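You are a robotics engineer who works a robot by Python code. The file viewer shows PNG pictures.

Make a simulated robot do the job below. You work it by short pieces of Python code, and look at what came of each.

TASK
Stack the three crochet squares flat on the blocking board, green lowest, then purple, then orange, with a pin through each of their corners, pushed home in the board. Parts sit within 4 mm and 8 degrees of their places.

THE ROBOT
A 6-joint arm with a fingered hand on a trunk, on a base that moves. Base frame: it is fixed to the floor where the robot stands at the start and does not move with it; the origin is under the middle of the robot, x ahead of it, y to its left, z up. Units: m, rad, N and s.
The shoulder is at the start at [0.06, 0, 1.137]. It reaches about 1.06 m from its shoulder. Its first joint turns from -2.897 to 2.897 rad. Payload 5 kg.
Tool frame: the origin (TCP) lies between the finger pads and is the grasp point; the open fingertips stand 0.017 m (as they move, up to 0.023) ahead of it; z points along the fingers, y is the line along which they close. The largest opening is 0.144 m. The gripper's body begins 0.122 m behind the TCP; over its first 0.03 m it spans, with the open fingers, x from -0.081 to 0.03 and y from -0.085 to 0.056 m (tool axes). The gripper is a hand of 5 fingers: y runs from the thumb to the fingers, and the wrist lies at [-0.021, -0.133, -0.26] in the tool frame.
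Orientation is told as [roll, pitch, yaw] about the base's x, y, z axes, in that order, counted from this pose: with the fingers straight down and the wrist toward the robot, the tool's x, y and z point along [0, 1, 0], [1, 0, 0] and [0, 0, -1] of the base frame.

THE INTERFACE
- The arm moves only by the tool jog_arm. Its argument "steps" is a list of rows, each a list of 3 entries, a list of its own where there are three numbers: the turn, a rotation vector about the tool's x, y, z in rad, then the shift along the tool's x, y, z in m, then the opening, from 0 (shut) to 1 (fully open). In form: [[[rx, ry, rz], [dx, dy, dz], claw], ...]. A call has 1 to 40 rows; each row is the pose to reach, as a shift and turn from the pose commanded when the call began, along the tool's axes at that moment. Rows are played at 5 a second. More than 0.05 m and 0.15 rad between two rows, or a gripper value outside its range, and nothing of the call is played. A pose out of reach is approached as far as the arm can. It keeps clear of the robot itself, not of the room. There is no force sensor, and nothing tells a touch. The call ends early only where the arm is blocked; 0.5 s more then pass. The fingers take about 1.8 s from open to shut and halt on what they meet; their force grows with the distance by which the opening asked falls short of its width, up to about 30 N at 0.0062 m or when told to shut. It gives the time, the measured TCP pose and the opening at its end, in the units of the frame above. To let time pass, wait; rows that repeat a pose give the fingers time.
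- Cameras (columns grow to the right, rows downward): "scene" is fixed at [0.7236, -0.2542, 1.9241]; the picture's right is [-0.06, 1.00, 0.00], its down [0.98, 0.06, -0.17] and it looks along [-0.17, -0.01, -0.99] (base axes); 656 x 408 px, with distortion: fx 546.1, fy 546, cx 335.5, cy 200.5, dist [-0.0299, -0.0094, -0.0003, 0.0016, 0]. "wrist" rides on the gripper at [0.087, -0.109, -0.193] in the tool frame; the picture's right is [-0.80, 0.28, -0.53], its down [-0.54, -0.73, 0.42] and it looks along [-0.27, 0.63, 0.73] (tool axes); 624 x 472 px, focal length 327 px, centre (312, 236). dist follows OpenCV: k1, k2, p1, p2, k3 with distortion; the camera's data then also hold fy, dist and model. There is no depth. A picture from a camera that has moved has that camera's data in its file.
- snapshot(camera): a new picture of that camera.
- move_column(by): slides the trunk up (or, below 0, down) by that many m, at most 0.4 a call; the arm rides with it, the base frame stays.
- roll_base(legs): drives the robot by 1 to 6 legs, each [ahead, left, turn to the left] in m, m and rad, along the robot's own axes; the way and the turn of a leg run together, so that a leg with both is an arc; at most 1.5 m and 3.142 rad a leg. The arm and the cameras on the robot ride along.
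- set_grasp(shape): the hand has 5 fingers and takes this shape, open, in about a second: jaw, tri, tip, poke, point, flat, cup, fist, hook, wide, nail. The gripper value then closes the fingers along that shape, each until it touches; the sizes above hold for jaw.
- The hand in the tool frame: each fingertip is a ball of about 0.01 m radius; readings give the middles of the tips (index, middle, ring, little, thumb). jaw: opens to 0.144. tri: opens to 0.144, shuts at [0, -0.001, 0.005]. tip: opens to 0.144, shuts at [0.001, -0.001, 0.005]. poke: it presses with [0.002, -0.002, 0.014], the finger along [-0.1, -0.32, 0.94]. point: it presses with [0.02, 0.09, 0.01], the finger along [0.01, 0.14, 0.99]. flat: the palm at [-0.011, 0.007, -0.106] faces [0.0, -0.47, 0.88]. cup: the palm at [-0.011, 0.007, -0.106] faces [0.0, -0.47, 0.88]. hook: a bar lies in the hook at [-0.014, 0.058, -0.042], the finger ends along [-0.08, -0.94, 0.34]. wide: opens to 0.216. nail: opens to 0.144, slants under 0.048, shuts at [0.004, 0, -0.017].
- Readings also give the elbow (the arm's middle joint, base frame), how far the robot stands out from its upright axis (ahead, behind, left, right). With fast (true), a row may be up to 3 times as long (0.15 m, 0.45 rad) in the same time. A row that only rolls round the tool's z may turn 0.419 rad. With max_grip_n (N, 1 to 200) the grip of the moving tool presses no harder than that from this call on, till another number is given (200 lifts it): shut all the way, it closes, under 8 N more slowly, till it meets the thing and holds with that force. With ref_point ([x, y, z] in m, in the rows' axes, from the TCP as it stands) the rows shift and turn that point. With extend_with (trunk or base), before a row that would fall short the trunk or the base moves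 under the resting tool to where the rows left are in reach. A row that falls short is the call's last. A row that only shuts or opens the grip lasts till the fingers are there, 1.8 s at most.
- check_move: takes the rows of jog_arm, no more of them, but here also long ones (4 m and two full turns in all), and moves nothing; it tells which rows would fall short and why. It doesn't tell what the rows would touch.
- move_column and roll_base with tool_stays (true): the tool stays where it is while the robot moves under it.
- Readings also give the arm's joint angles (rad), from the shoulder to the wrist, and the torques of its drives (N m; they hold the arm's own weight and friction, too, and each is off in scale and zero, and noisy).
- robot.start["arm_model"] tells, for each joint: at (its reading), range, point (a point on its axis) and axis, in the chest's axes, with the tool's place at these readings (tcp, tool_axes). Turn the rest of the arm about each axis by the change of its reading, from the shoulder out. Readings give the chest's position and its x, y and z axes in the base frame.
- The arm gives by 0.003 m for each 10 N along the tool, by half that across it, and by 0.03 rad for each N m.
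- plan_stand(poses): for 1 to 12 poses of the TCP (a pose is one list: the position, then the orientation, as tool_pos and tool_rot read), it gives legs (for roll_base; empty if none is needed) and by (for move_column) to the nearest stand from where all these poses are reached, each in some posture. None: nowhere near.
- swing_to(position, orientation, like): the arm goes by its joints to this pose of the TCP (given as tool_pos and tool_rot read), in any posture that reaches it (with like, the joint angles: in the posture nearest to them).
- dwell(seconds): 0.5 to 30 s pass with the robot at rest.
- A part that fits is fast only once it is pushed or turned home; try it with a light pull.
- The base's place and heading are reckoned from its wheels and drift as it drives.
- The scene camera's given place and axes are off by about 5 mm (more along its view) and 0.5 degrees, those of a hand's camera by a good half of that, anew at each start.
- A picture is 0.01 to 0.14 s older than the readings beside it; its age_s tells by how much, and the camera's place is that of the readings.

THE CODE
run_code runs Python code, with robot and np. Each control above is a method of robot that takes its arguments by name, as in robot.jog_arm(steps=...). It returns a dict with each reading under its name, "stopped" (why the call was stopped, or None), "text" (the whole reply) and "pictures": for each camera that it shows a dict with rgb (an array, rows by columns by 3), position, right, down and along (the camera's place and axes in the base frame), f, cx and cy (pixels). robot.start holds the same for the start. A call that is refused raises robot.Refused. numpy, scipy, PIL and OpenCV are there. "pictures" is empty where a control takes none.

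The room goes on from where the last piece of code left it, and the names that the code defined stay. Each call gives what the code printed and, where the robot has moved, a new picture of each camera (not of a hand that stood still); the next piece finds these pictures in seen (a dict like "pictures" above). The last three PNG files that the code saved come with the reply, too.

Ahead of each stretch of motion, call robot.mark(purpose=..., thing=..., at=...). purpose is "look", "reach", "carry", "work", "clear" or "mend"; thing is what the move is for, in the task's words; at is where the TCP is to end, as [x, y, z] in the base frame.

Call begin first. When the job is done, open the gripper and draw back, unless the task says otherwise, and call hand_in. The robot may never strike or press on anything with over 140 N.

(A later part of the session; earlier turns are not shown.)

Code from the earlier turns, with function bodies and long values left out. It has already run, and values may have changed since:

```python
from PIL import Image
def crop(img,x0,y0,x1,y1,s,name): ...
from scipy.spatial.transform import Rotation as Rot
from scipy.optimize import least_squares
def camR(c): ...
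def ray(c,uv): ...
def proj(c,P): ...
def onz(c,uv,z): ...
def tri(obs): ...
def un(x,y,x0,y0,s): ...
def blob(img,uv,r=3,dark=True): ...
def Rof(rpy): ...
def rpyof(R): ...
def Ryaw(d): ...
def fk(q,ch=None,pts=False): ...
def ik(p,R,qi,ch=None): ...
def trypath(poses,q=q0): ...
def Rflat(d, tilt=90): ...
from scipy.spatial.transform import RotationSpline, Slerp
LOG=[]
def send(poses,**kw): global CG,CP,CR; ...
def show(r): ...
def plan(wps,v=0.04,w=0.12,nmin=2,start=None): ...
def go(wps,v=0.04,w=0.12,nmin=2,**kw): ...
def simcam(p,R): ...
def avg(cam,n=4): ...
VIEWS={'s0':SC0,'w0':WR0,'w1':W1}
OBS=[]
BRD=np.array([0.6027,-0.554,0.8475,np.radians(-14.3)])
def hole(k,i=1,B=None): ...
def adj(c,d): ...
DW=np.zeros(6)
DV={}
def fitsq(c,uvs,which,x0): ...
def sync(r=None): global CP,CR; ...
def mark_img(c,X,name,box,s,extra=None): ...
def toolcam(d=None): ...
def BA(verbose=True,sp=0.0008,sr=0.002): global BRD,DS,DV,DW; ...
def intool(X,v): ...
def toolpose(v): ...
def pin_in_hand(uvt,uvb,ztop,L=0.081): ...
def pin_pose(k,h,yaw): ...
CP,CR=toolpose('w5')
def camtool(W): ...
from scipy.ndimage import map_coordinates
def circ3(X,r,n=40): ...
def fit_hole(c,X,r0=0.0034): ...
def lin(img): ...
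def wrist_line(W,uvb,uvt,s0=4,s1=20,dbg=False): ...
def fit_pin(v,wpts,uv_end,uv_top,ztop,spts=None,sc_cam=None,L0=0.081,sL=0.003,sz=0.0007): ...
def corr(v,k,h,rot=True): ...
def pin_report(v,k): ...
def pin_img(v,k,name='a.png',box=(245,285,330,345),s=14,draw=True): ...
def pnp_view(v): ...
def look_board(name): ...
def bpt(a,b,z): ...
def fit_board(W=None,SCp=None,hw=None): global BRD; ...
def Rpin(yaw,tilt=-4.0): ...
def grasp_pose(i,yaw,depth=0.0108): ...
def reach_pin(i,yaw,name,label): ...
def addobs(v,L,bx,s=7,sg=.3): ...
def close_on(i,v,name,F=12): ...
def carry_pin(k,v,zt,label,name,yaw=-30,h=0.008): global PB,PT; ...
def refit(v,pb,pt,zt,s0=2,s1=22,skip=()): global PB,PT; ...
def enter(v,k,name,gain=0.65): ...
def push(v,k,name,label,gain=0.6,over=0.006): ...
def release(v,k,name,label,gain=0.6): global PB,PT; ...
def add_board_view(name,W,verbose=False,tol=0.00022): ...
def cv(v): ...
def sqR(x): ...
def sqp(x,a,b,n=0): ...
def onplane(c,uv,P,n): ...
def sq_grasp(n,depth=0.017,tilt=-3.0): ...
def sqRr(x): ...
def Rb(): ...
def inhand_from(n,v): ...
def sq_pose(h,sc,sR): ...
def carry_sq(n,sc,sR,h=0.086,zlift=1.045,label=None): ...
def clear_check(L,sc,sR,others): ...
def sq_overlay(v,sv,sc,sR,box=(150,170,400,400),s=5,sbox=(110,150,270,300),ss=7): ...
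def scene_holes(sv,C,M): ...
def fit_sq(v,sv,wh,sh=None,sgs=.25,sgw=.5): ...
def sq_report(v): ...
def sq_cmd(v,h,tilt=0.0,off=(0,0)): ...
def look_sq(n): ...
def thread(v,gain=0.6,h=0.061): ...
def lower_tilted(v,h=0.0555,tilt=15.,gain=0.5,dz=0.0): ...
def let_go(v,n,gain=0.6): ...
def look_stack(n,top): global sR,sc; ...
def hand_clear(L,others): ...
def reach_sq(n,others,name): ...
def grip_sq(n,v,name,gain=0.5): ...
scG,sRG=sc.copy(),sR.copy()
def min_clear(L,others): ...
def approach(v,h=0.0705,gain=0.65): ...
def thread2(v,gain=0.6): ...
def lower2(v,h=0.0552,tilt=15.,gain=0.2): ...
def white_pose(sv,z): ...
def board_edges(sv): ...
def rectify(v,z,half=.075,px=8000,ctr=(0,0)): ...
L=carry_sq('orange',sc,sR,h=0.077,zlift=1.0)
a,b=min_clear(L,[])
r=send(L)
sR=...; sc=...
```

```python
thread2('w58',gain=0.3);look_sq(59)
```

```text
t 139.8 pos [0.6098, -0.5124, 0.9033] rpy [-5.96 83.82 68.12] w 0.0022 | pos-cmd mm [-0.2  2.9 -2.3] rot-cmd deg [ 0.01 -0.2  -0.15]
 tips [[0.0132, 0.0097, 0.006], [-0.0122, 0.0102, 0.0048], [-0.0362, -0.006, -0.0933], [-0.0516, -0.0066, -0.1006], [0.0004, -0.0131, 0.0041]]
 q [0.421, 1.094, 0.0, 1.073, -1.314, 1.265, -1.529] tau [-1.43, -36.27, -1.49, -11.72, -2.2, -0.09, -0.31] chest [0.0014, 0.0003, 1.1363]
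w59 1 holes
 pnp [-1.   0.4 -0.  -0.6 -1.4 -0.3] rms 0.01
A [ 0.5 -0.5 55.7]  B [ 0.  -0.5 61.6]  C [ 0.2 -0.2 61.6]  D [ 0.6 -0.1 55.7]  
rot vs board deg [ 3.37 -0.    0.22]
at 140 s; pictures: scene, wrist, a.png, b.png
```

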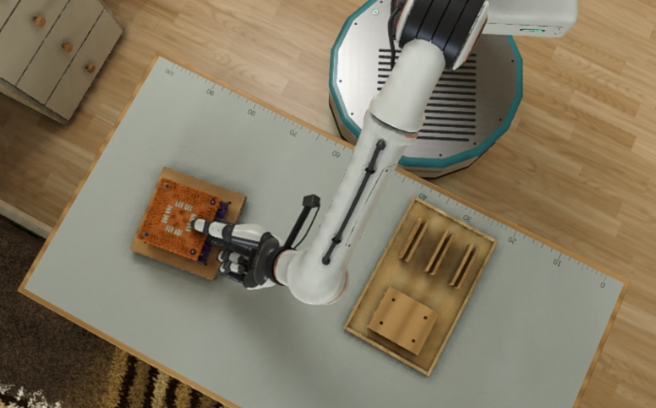

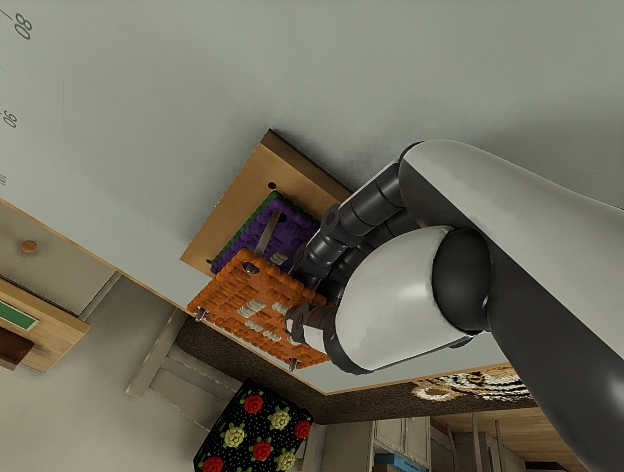

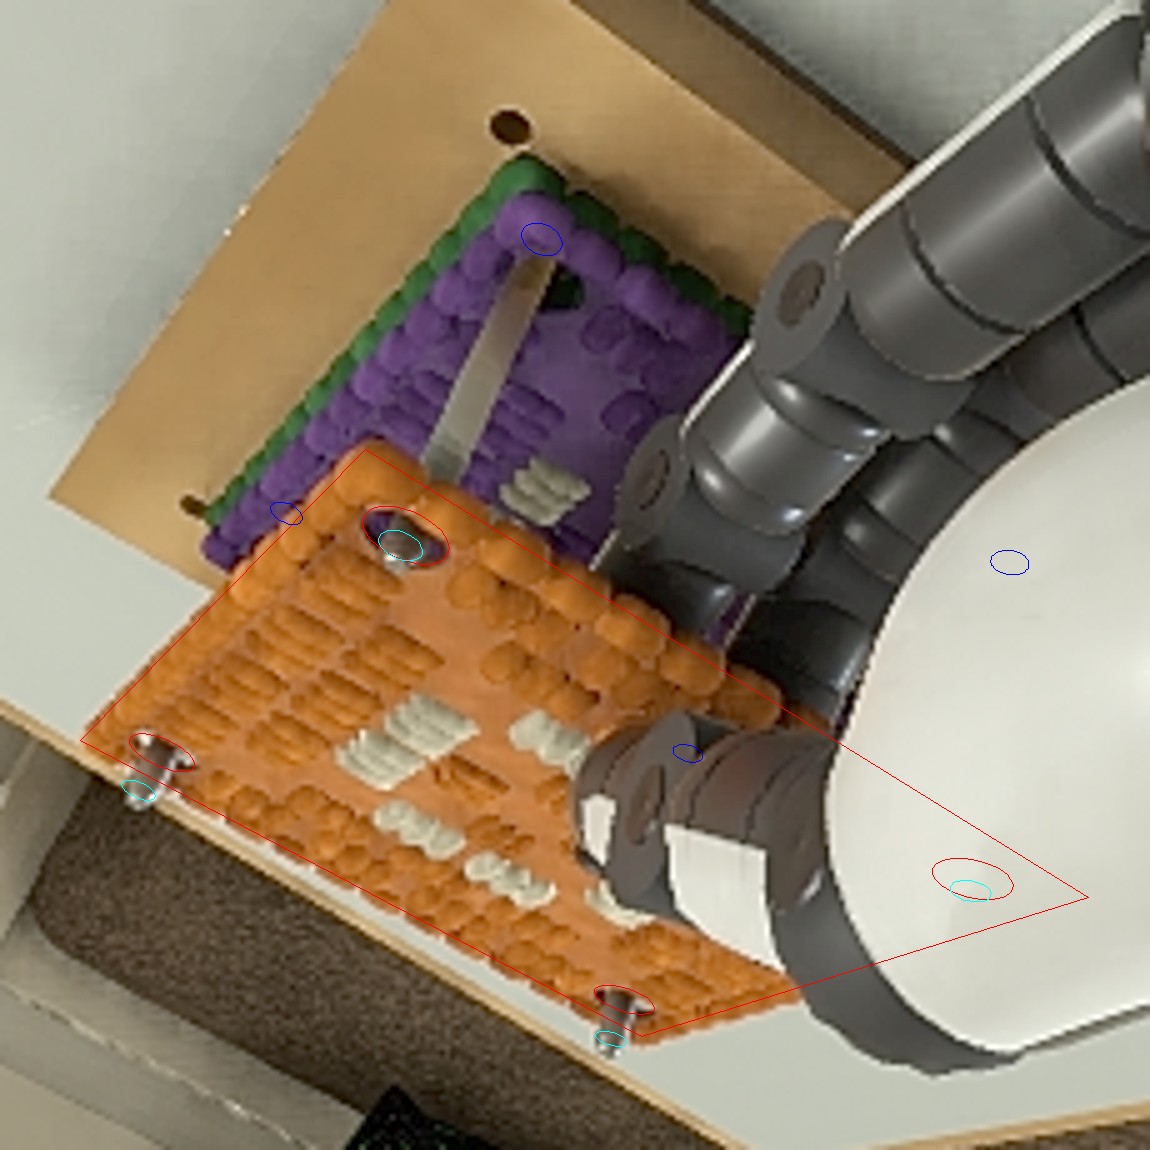

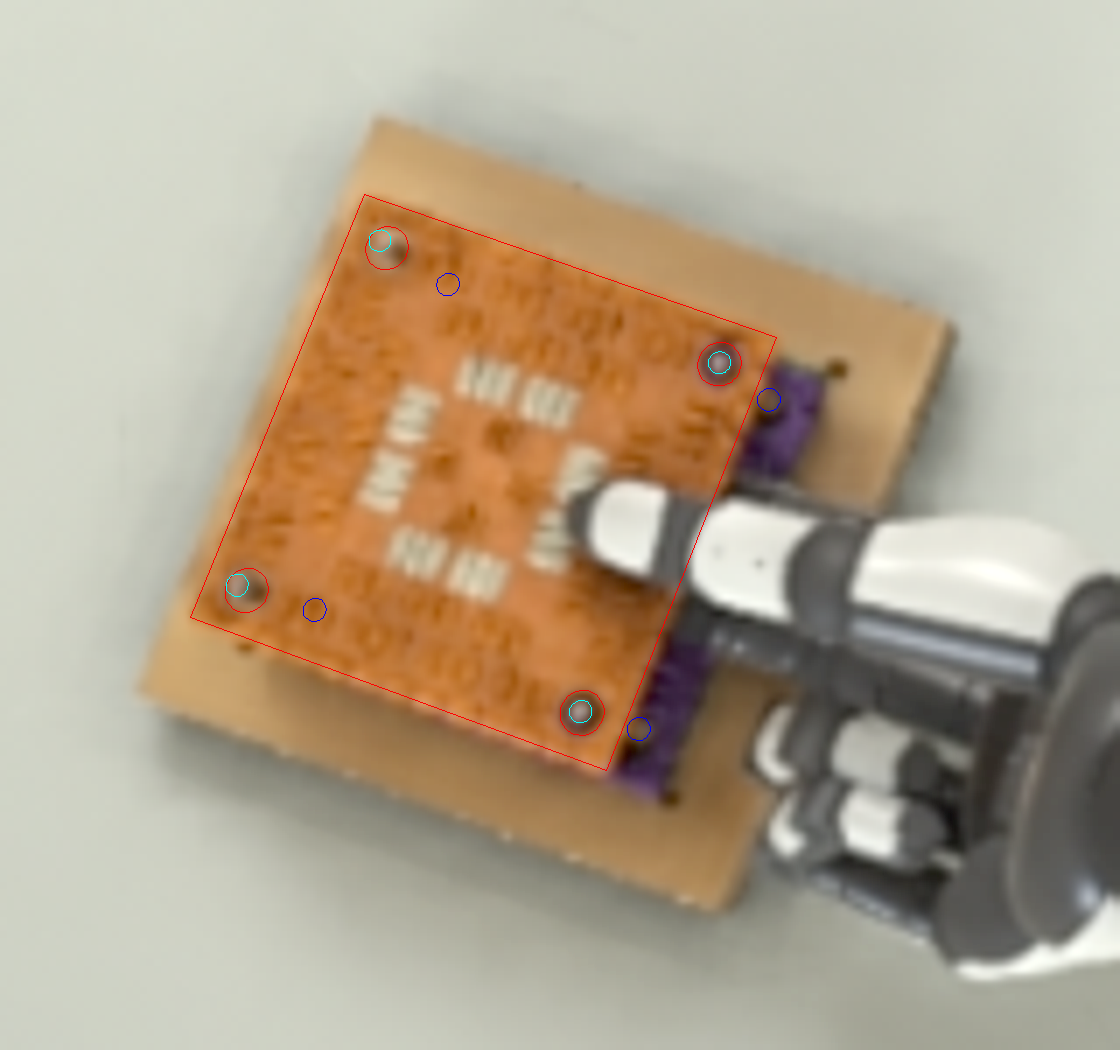

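```python
lower2('w59',h=0.0568,gain=0.8);look_sq(60)
```

```text
t 140.9 pos [0.6086, -0.5157, 0.9003] rpy [-2.35 72.36 71.39] w 0.0022 | pos-cmd mm [-0.9  0.8  0. ] rot-cmd deg [-0.12 -0.1  -0.25]
 tips [[0.0132, 0.0097, 0.006], [-0.0122, 0.0102, 0.0048], [-0.0362, -0.006, -0.0933], [-0.0516, -0.0066, -0.1006], [0.0004, -0.0131, 0.0041]]
 q [0.475, 1.045, 0.0, 1.052, -1.056, 1.211, -1.71] tau [-1.39, -35.38, -1.24, -12.38, -1.83, -0.56, -0.2] chest [0.0013, 0.0002, 1.1363]
w60 1 holes
 pnp [ 0.2  1.1  0.1 -1.5  0.4 -0.2] rms 0.01
A [-0.2  2.1 32.5]  B [-1.3 -1.1 58.3]  C [-1.3 -1.  58.5]  D [-0.1  2.2 32.7]  
rot vs board deg [14.93 -0.11  0.1 ]
at 141 s; pictures: scene, wrist, a.png, b.png
```

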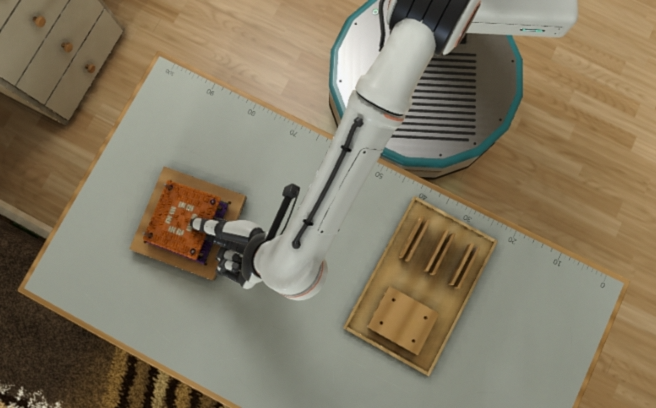

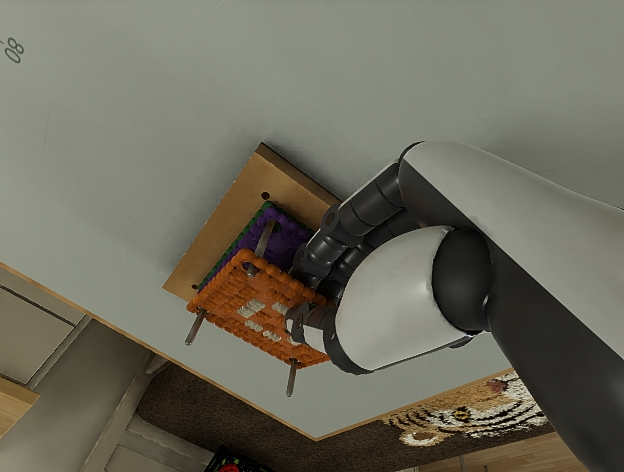

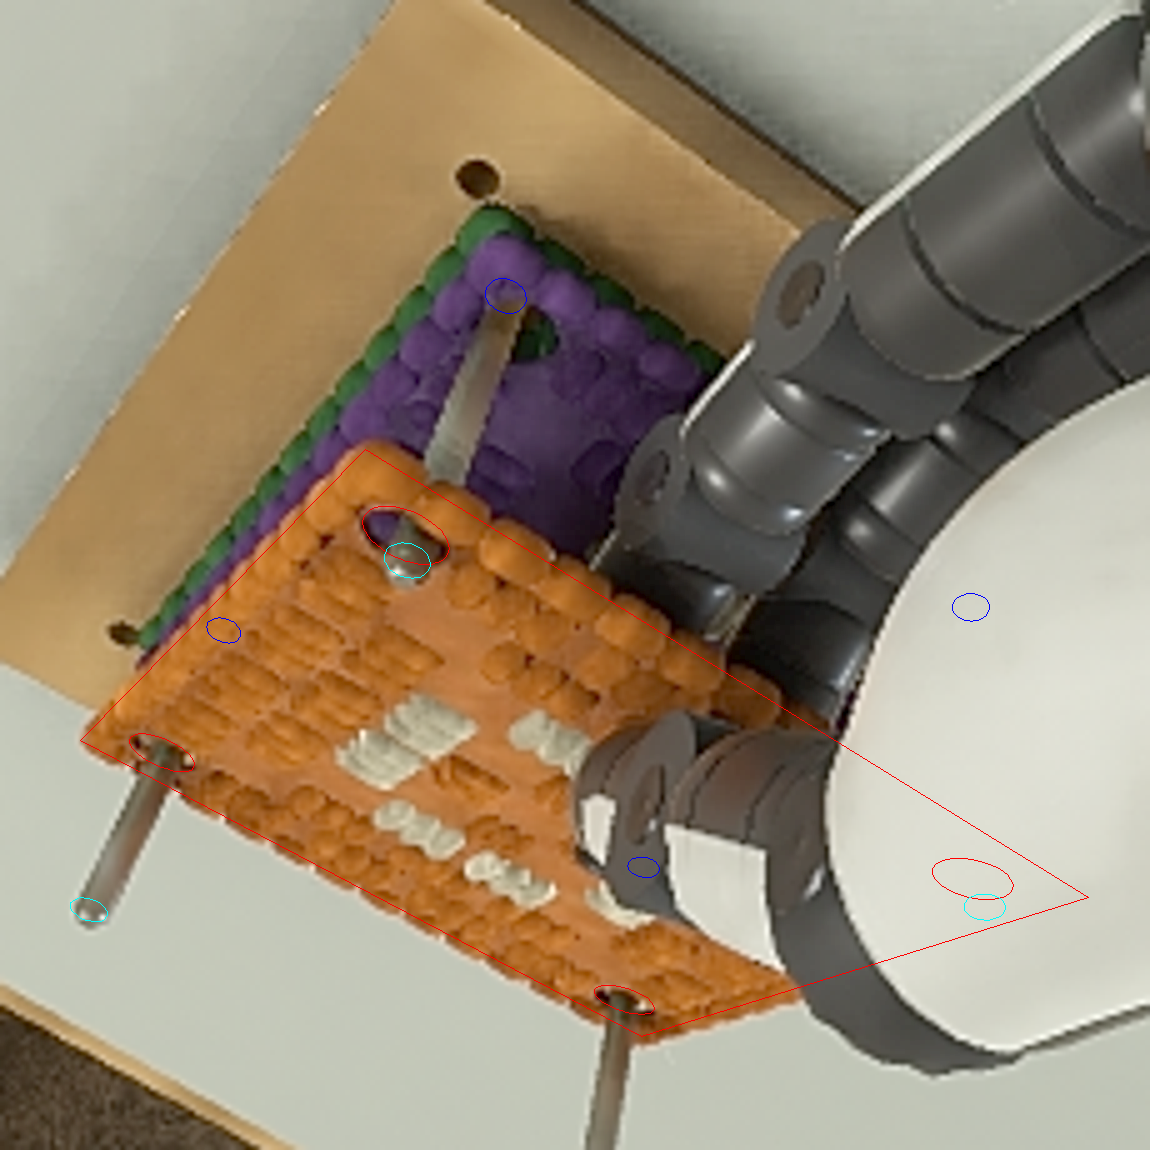

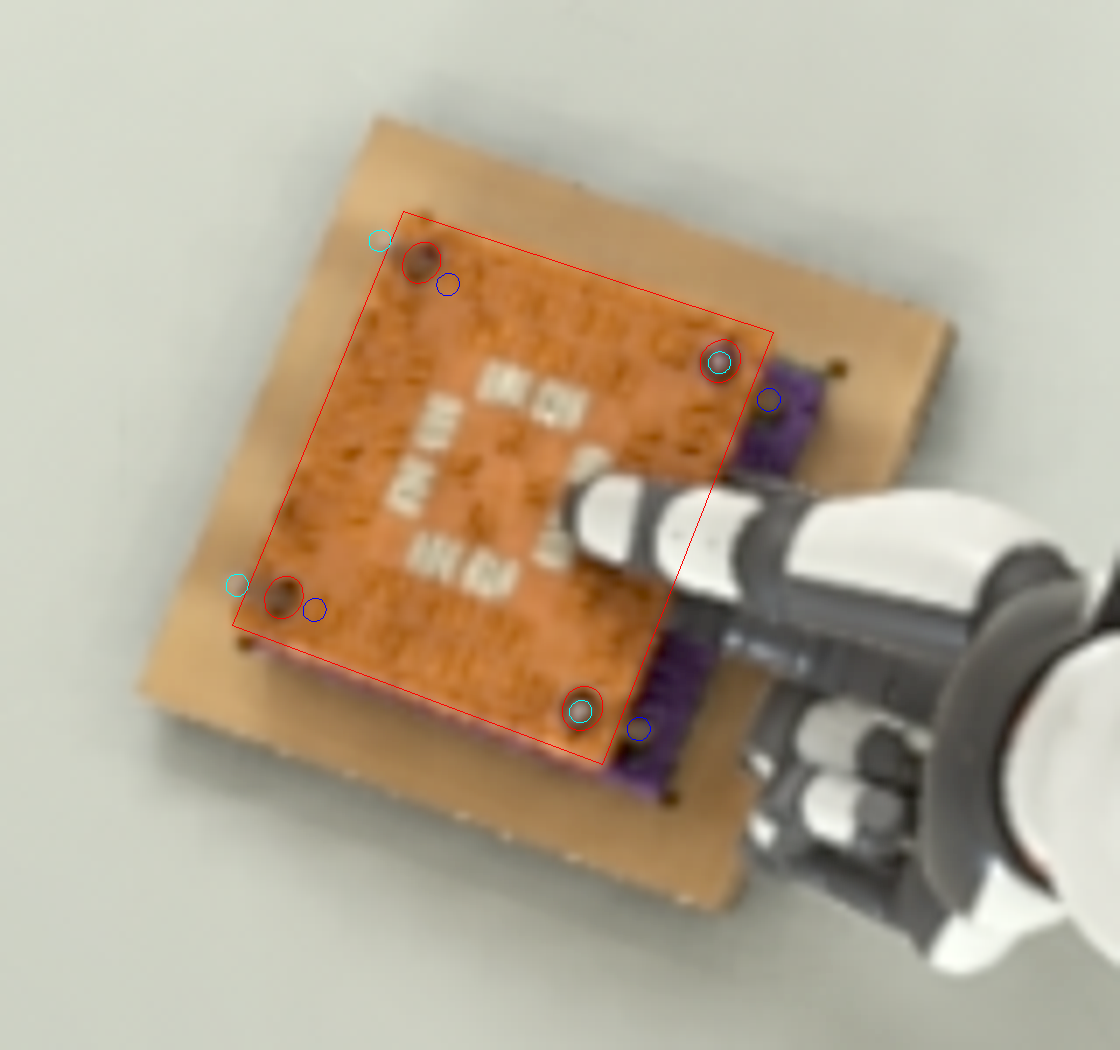

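```python
tp,tR=toolpose('w60');e=tp+tR@sc-BRD[:3];by=Rb()[:,1]
p=CP-0.5*np.array([e[0],e[1],0])+[0,0,.0005];q=p+by*0.05+[0,0,.004]
robot.mark(purpose="clear",thing="orange square",at=q.tolist())
r=send([(p,CR,0),(p,CR,0.08),(p+by*.005,CR,0.085),(p+by*.016,CR,0.10),(p+by*.032+[0,0,.001],CR,0.13),(p+by*.045+[0,0,.003],CR,0.15),(q,CR,0.15)]);show(r)
look_stack(61,0.016);white_pose('s61',0.017);board_edges('s61')
```

```text
t 143.4 pos [0.6233, -0.4656, 0.9058] rpy [-2.52 72.42 71.1 ] w 0.0213 | pos-cmd mm [-1.   3.3  1. ] rot-cmd deg [-0.19 -0.13 -0.37]
 tips [[0.011, 0.0211, 0.0045], [-0.012, 0.0211, 0.0066], [-0.0352, -0.0106, -0.0779], [-0.0529, -0.0124, -0.0883], [0.0004, -0.022, 0.0042]]
 q [0.403, 1.018, 0.0, 1.094, -1.065, 1.246, -1.656] tau [-1.26, -34.91, -1.75, -12.74, -1.77, -0.28, -0.15] chest [0.0014, 0.0004, 1.1363]
w61 1 holes
 pnp [-0.5 -0.2 -0.1  0.4 -1.   0.1] rms 0.02
s61 offset in board axes mm 0.6 2.9  |2.9|  turn -0.1 deg [[25.7, 2.2], [-0.0, 27.9], [-24.5, 2.7], [0.2, -22.1]]
s61 {'-a': np.float64(89.63), '+a': np.float64(90.18), '-b': np.float64(89.58), '+b': np.float64(91.54)}
at 143 s; pictures: scene, wrist, a.png, b.png
```

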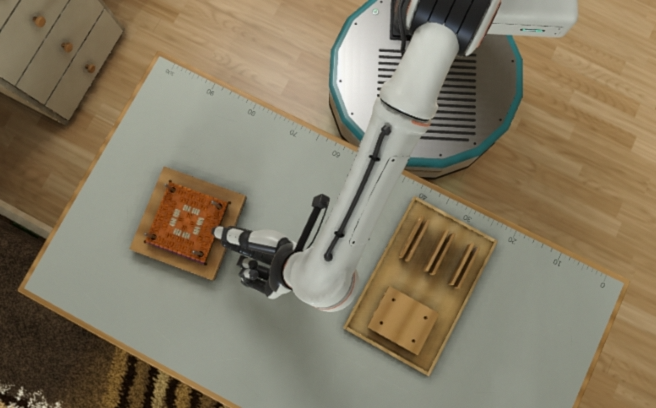

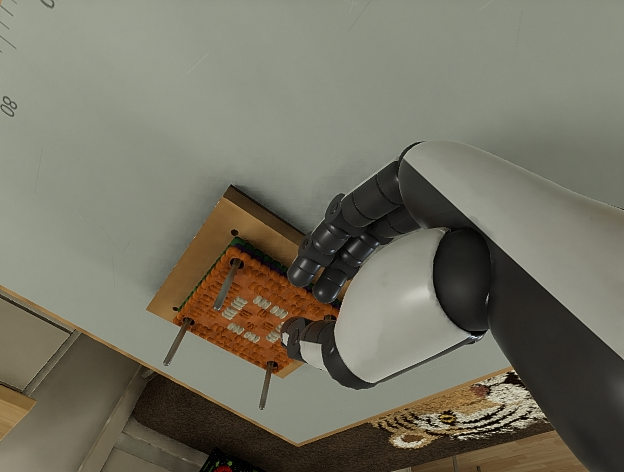

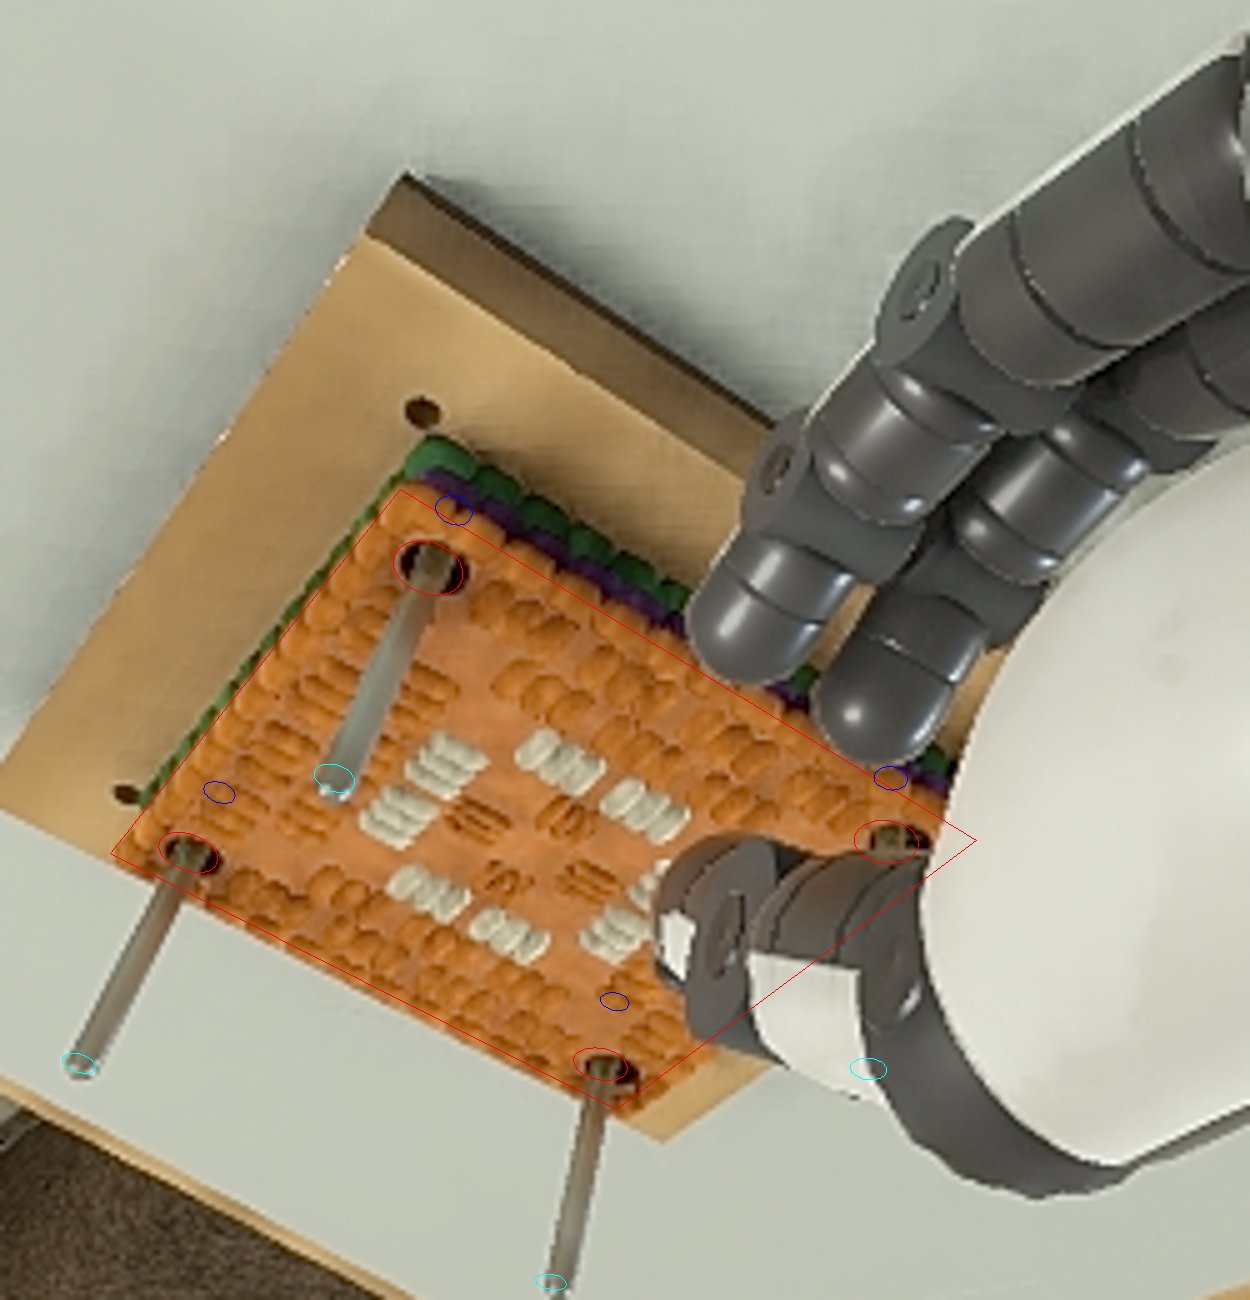

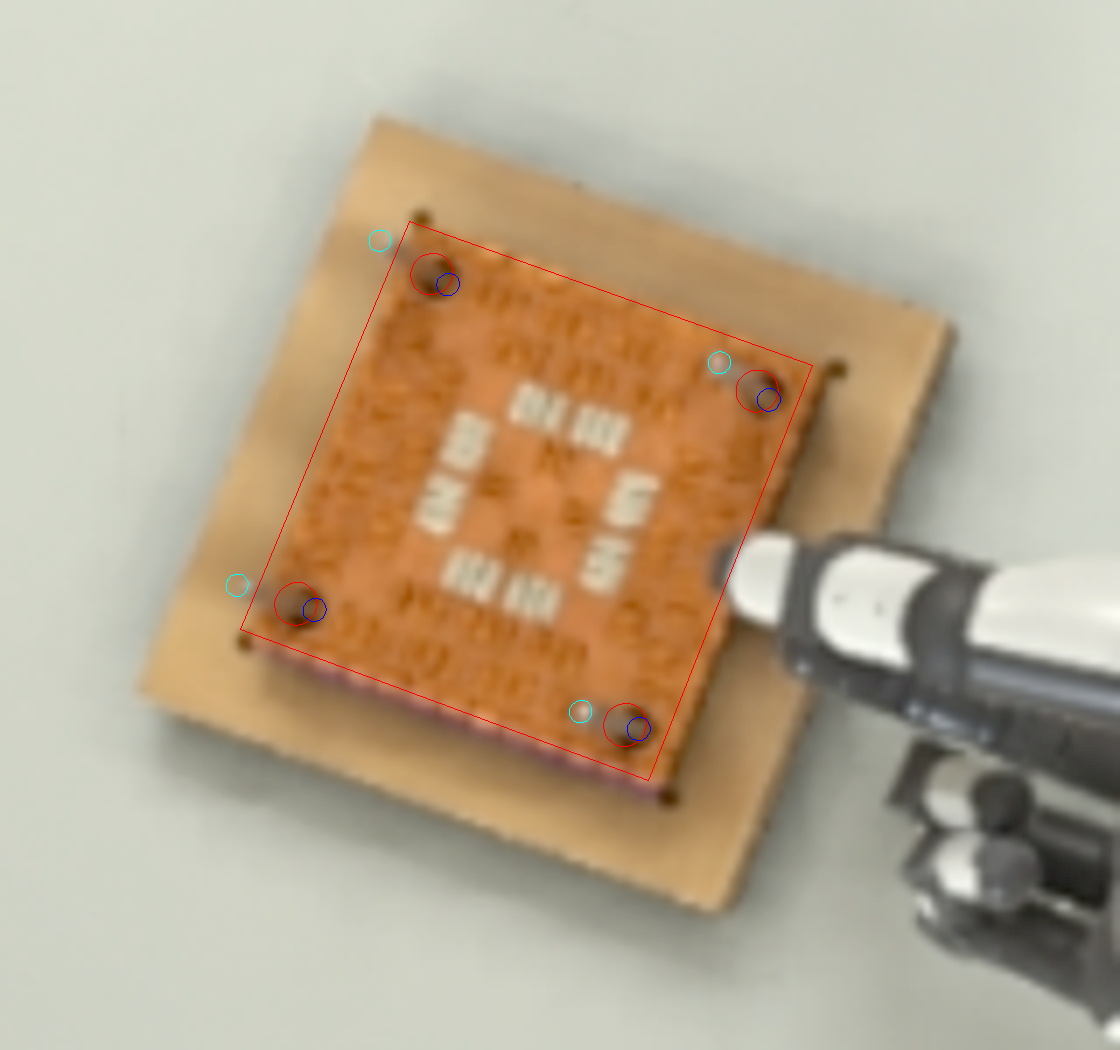

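```python
def refine_board_view(v):
    "camera pose from the board's visible straight top edges and the outer holes"
    W=VIEWS[v];g=W['rgb'].astype(float);rb=g[:,:,0]-g[:,:,2];R_=g[:,:,0]
    pts=[]
    c=cv(v);t=np.linspace(.084,.096,61)
    for ax,sg,span,img in ((0,-1,(-.08,.08),rb),(1,-1,(-.085,-.06),rb),(1,1,(-.085,-.03),R_)):
        for s_ in np.linspace(*span,14):
            Q=np.zeros((61,3));Q[:,ax]=sg*t;Q[:,1-ax]=s_;uv=proj(c,BRD[:3]+Q@Rb().T);I=map_coordinates(img,[uv[:,1],uv[:,0]],order=1)
            G=np.clip(-np.gradient(I),0,None);G=np.clip(G-.4*G.max(),0,None);pts.append((ax,sg,(G[:,None]*uv).sum(0)/G.sum()))
    hs=[(h,fit_hole(c,hole(*h))) for h in (('B',0),('A',0))]
    def f(d):
        c=adj(W,DW+d);X=(onz(c,[p[2] for p in pts],BRD[2])-BRD[:3])@Rb()
        res=[np.array([X[i,p[0]]*p[1]-.0897 for i,p in enumerate(pts)])/.0005,d/([.0008]*3+[.002]*3)]
        for h,fh in hs: res.append((proj(c,hole(*h))[0]-fh[0])/(.15 if fh[2]<.00025 else .8))
        return np.concatenate(res)
    r=least_squares(f,DV[v],x_scale=1e-3,loss='soft_l1');DV[v]=r.x;print(v,(r.x*1e3).round(1),'cost %.1f'%r.cost)
for v in ('w47','w54','w61'): refine_board_view(v)
ims=[rectify(v,.009,half=.03,px=16000,ctr=(-.045,.055)) for v in ('w54','w61')]
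Image.fromarray(np.concatenate(ims,1)).save('a.png')
ims=[rectify(v,.009,half=.08,px=6000) for v in ('s54','s61')]
Image.fromarray(np.concatenate(ims,1)).save('b.png')
def purple_edge(sv):
    c=cv(sv);g=c['rgb'].astype(float);img=g[:,:,1]-g[:,:,2];t=np.linspace(.063,.073,51);out=[]
    for b0,b1 in ((-.05,0),(0,.05)):
        I=np.mean([map_coordinates(img,proj(c,BRD[:3]+np.c_[t,0*t+b,0*t+.009]@Rb().T)[:,::-1].T,order=1) for b in np.linspace(b0,b1,30)],0);out.append(I[::5].round(0))
    print(sv,*out,sep='\n')
purple_edge('s54');purple_edge('s61')
for v,px,zs in (('w47',[(563,716),(644,765),(432,850),(511,892)],(.005,)),('w54',[(568,763),(650,815),(432,896),(511,940)],(.011,)),('w61',[(560,760),(644,810),(429,893),(509,936)],(.017,))):
    for z in zs:
        X=onz(cv(v),[un(*p,150,150,5) for p in px],BRD[2]+z);print(v,z,(((X.mean(0)-BRD[:3])@Rb())*1e3).round(1))
```

```text
w47 [ 0.4 -0.1 -0.8 -1.7 -1.4  0.1] cost 2.4
w54 [-0.   0.4 -0.1 -1.  -1.5  1.1] cost 3.6
w61 [-0.5 -0.1  0.1 -0.  -1.2  0.6] cost 3.4
s54
[-30. -23. -14.  -4.   6.  15.  22.  26.  29.  31.  33.]
[-32. -28. -20. -11.  -1.   9.  17.  23.  27.  30.  32.]
s61
[23. 16. 12. 11. 13. 17. 21. 24. 26. 28. 30.]
[21. 14.  9.  8. 10. 14. 19. 23. 26. 28. 30.]
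w47 0.005 [-0.1  2.   5. ]
w54 0.011 [ 2.8  1.5 11. ]
w61 0.017 [ 1.5  0.8 17. ]
at 143 s; pictures: a.png, b.png
```

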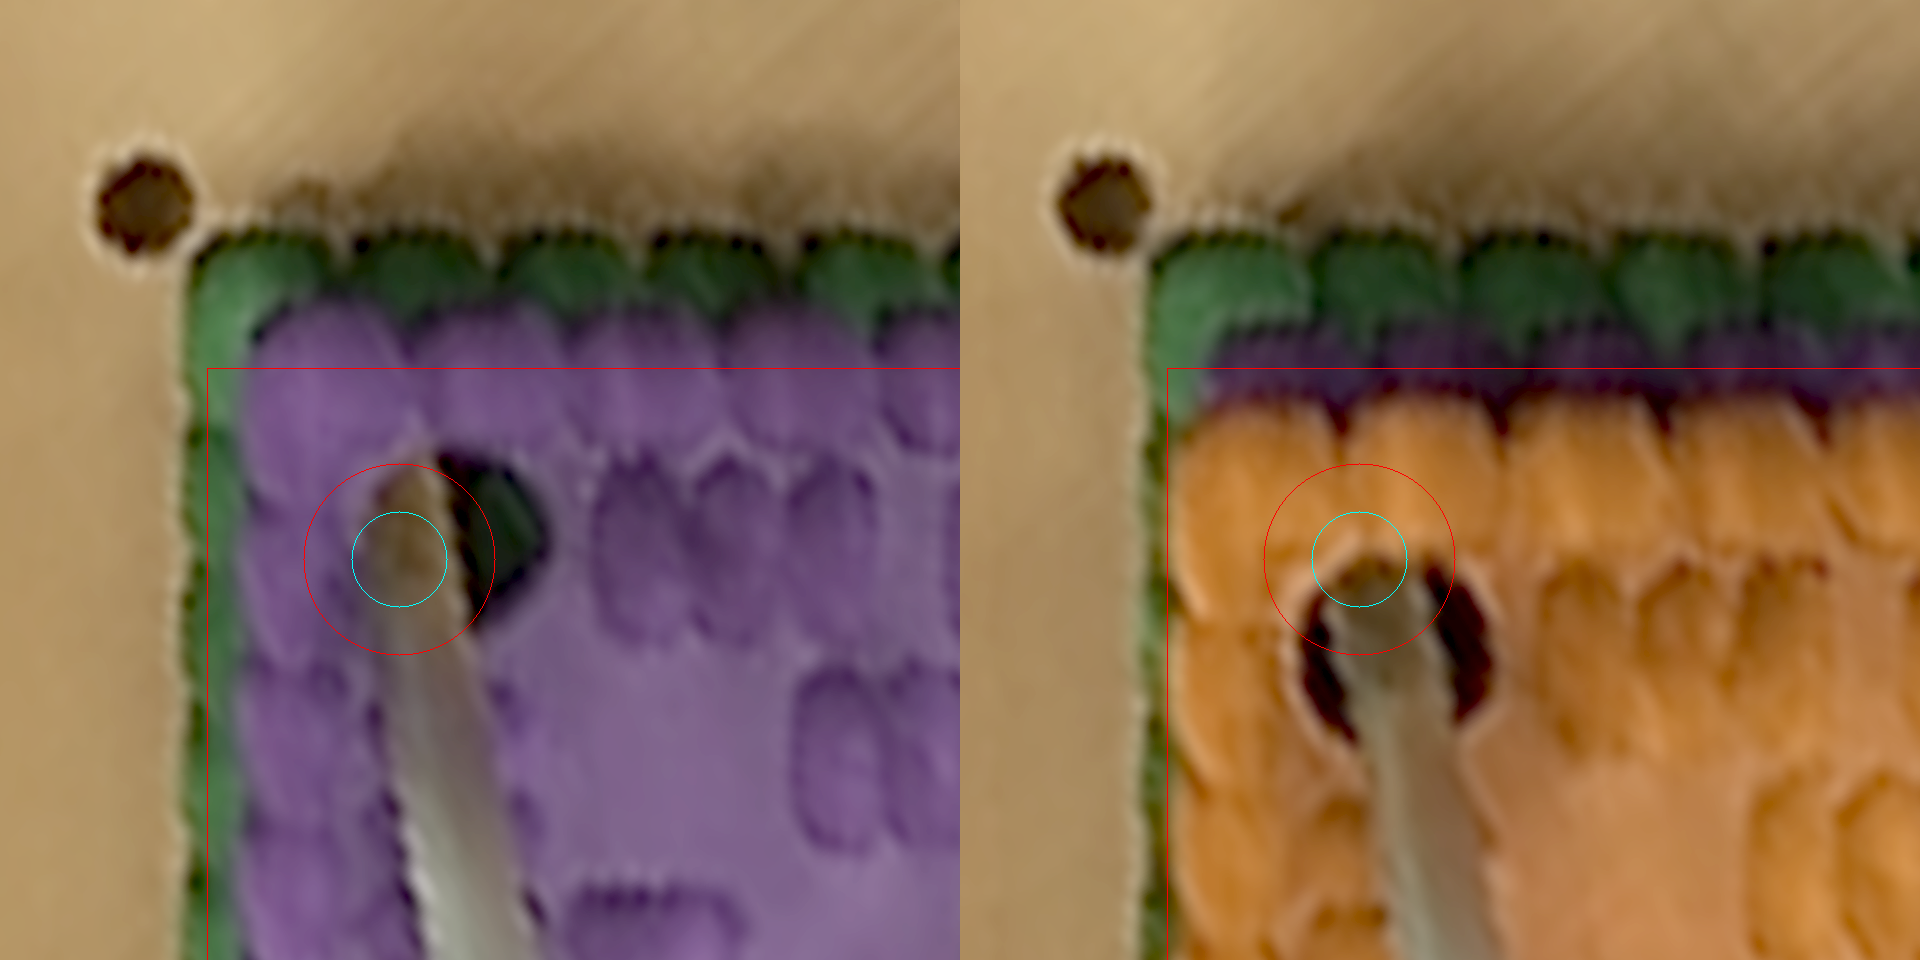

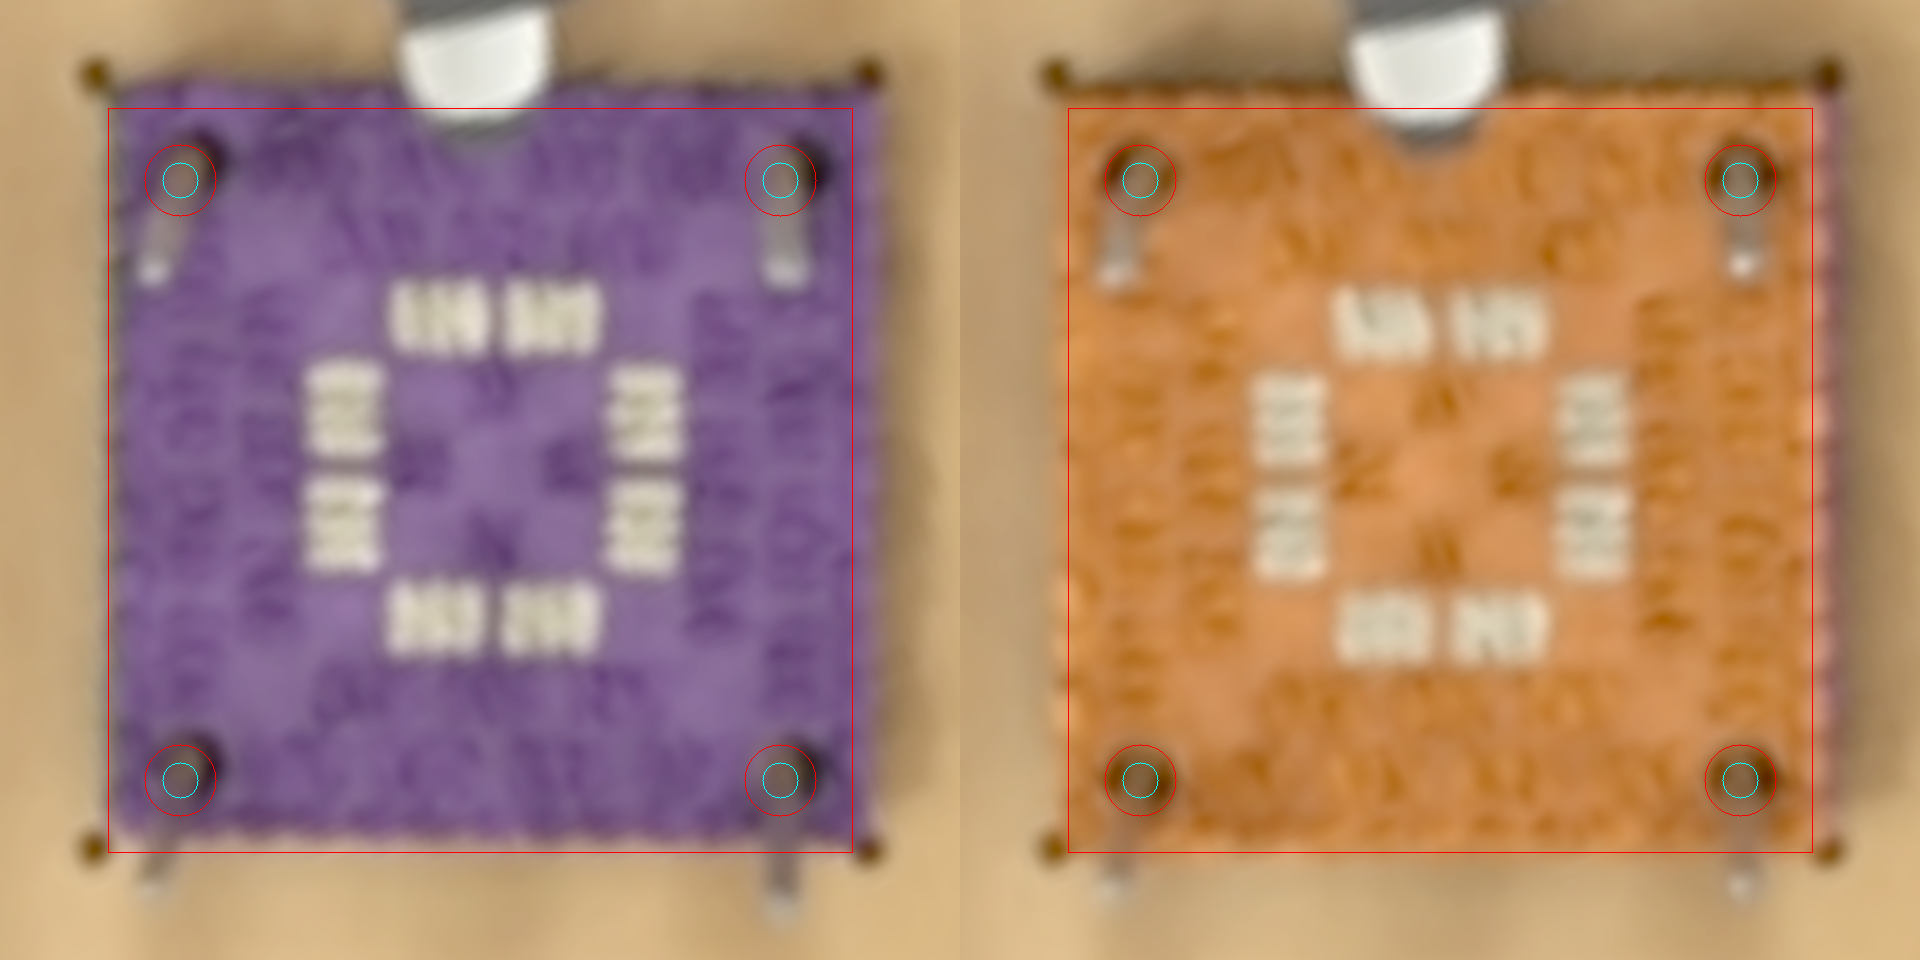

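```python
def ring_fit(v,sv,zs):
    "pale-stitch ring: offset seen by each camera for trial heights"
    out=[]
    for z in zs:
        row=[]
        for vv in (v,sv):
            c=cv(vv);u=np.linspace(-.04,.04,241);A,B=np.meshgrid(u,u);uv=proj(c,BRD[:3]+np.c_[A.ravel(),B.ravel(),0*A.ravel()+z]@Rb().T)
            I=map_coordinates(c['rgb'].astype(float).min(2),[uv[:,1],uv[:,0]],order=1).reshape(A.shape)
            m0=A<.019;lo=np.median(I[m0]);hi=np.percentile(I[m0],97);w=np.clip((I-lo)/(hi-lo)-.35,0,.3)
            cs=[]
            for m in ((B>.0205)&(B<.037)&(A>-.0175)&(A<.021),(B<-.0155)&(B>-.033)&(A>-.0175)&(A<.021)):
                cs.append([(w*m*A).sum()/(w*m).sum(),(w*m*B).sum()/(w*m).sum()])
            row.append(np.mean(cs,0)*1e3)
        print(v,z,'wrist',row[0].round(2),'scene',row[1].round(2))
ring_fit('w47','s47',(.005,.006));ring_fit('w54','s54',(.011,.012,.013));ring_fit('w61','s61',(.018,.019,.020))
Image.fromarray(rectify('w61',.018)).save('a.png')
for k,px in (('A',(79,1066)),('B',(335,787)),('D',(556,1286))):
    print(k,((onz(cv('w61'),[un(*px,150,150,5)],BRD[2]+.0645)[0]-hole(k))@Rb()*1e3).round(1))
```

```text
w47 0.005 wrist [-0.1   1.63] scene [-0.13  2.38]
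w47 0.006 wrist [-0.49  2.74] scene [-0.11  2.69]
w54 0.011 wrist [3.03 0.98] scene [2.48 2.58]
w54 0.012 wrist [2.64 2.1 ] scene [2.51 2.88]
w54 0.013 wrist [2.22 3.2 ] scene [2.54 3.18]
w61 0.018 wrist [1.4  1.49] scene [0.39 3.27]
w61 0.019 wrist [0.95 2.68] scene [0.42 3.57]
w61 0.02 wrist [0.49 3.81] scene [0.45 3.85]
A [ 0.   0.5 64.5]
B [ 0.7 -0.8 64.5]
D [ 0.8  0.7 64.5]
at 143 s; pictures: a.png
```

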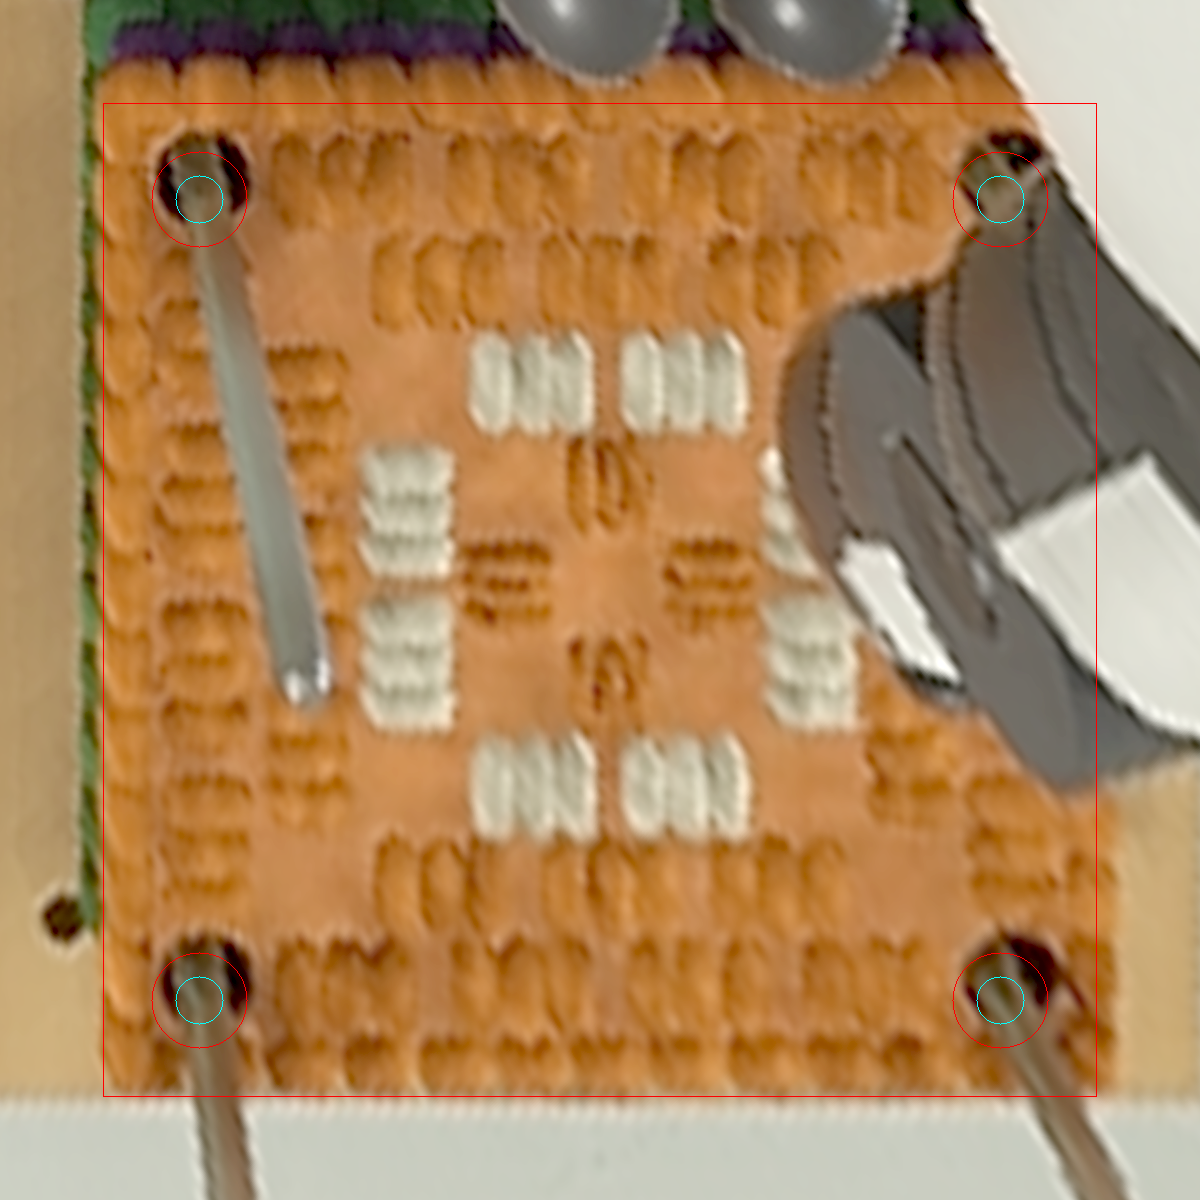

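```python
FT=np.array([-0.0003,0.0211,0.0055])   # middle between index and middle fingertips
tp,tR=toolpose('w61');print('true-cmd',(tp-CP)*1e3)
OFFN=np.array([0.0,0.001,0.0])
Rn=Rflat(np.degrees(BRD[3])-90,tilt=40)
def nudge_pose(b,z=0.0195): return BRD[:3]+Rb()@np.array([0.0005,b,z])-Rn@FT-OFFN
p=nudge_pose(0.0815)
sl=Slerp([0,1],Rot.from_matrix([CR,Rn]))
L=plan([((CP+p)/2+Rb()@np.array([0,0.002,0.005]),sl(.62).as_matrix(),0.15),(p,Rn,0.15)],v=0.012,w=0.11)
K=np.array([[-.012,.021,.0055],[-.012,.038,-.006],[-.012,.059,-.036],[0,-.022,.004]])
for pp,RR,_ in L: print((((K@RR.T+pp-BRD[:3])@Rb())[:,1:]*1e3).round(0).tolist())
q=np.array(LOG[-1]['joint angles']);print(ik(p,Rn,q))
```

```text
true-cmd [-0.9515  2.2518  1.2874]
[[96.0, 39.0], [112.0, 27.0], [148.0, 17.0], [83.0, 80.0]]
[[96.0, 38.0], [113.0, 28.0], [150.0, 22.0], [79.0, 78.0]]
[[94.0, 37.0], [113.0, 28.0], [149.0, 26.0], [73.0, 74.0]]
[[92.0, 34.0], [111.0, 28.0], [148.0, 29.0], [67.0, 69.0]]
[[88.0, 29.0], [108.0, 25.0], [144.0, 30.0], [59.0, 61.0]]
[[82.0, 22.0], [103.0, 19.0], [138.0, 28.0], [51.0, 52.0]]
[[80.0, 20.0], [101.0, 17.0], [136.0, 27.0], [48.0, 48.0]]
(array([ 0.6352,  1.1237,  0.    ,  0.7571, -0.4775,  1.4754, -2.3244]), np.float64(3.662055603272495e-12))
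at 143 s; pictures: none, as the robot has not moved
```

```python
robot.mark(purpose="reach",thing="orange square",at=p.tolist())
r=send(L);show(r)
def look_nudge(n):
    v='w%d'%n;s='s%d'%n
    W=avg('wrist',5);VIEWS[v]=W;DV[v]=np.zeros(6);add_board_view(v,W,tol=.00025)
    if any(o[0]==v for o in OBS): pnp_view(v)
    VIEWS[s]=avg('scene',8);tp,tR=toolpose(v)
    print('tips in board axes mm',(((np.array(LOG[-1]['fingertips'])[[0,1,4]]@tR.T+tp-BRD[:3])@Rb())*1e3).round(1).tolist())
    Image.fromarray(rectify(v,.018,half=.095,px=6000)).save('a.png');Image.fromarray(rectify(s,.020,half=.095,px=6000)).save('b.png')
look_nudge(62)
```

```text
t 145.2 pos [0.615, -0.4925, 0.8808] rpy [-0.52 39.94 72.82] w 0.0215 | pos-cmd mm [-0.7  1.4 -0.6] rot-cmd deg [-0.05 -0.4  -0.09]
 tips [[0.011, 0.0211, 0.0045], [-0.012, 0.0211, 0.0066], [-0.0348, -0.0094, -0.078], [-0.0529, -0.0124, -0.0883], [0.0004, -0.022, 0.0042]]
 q [0.635, 1.101, 0.0, 0.796, -0.466, 1.449, -2.311] tau [-1.58, -37.56, -1.61, -13.81, -0.26, -0.22, -0.13] chest [0.0013, 0.0, 1.1363]
w62 0 holes
tips in board axes mm [[-10.4, 82.0, 19.4], [12.6, 80.6, 17.9], [-0.0, 49.1, 47.4]]
at 145 s; pictures: scene, wrist, a.png, b.png
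```

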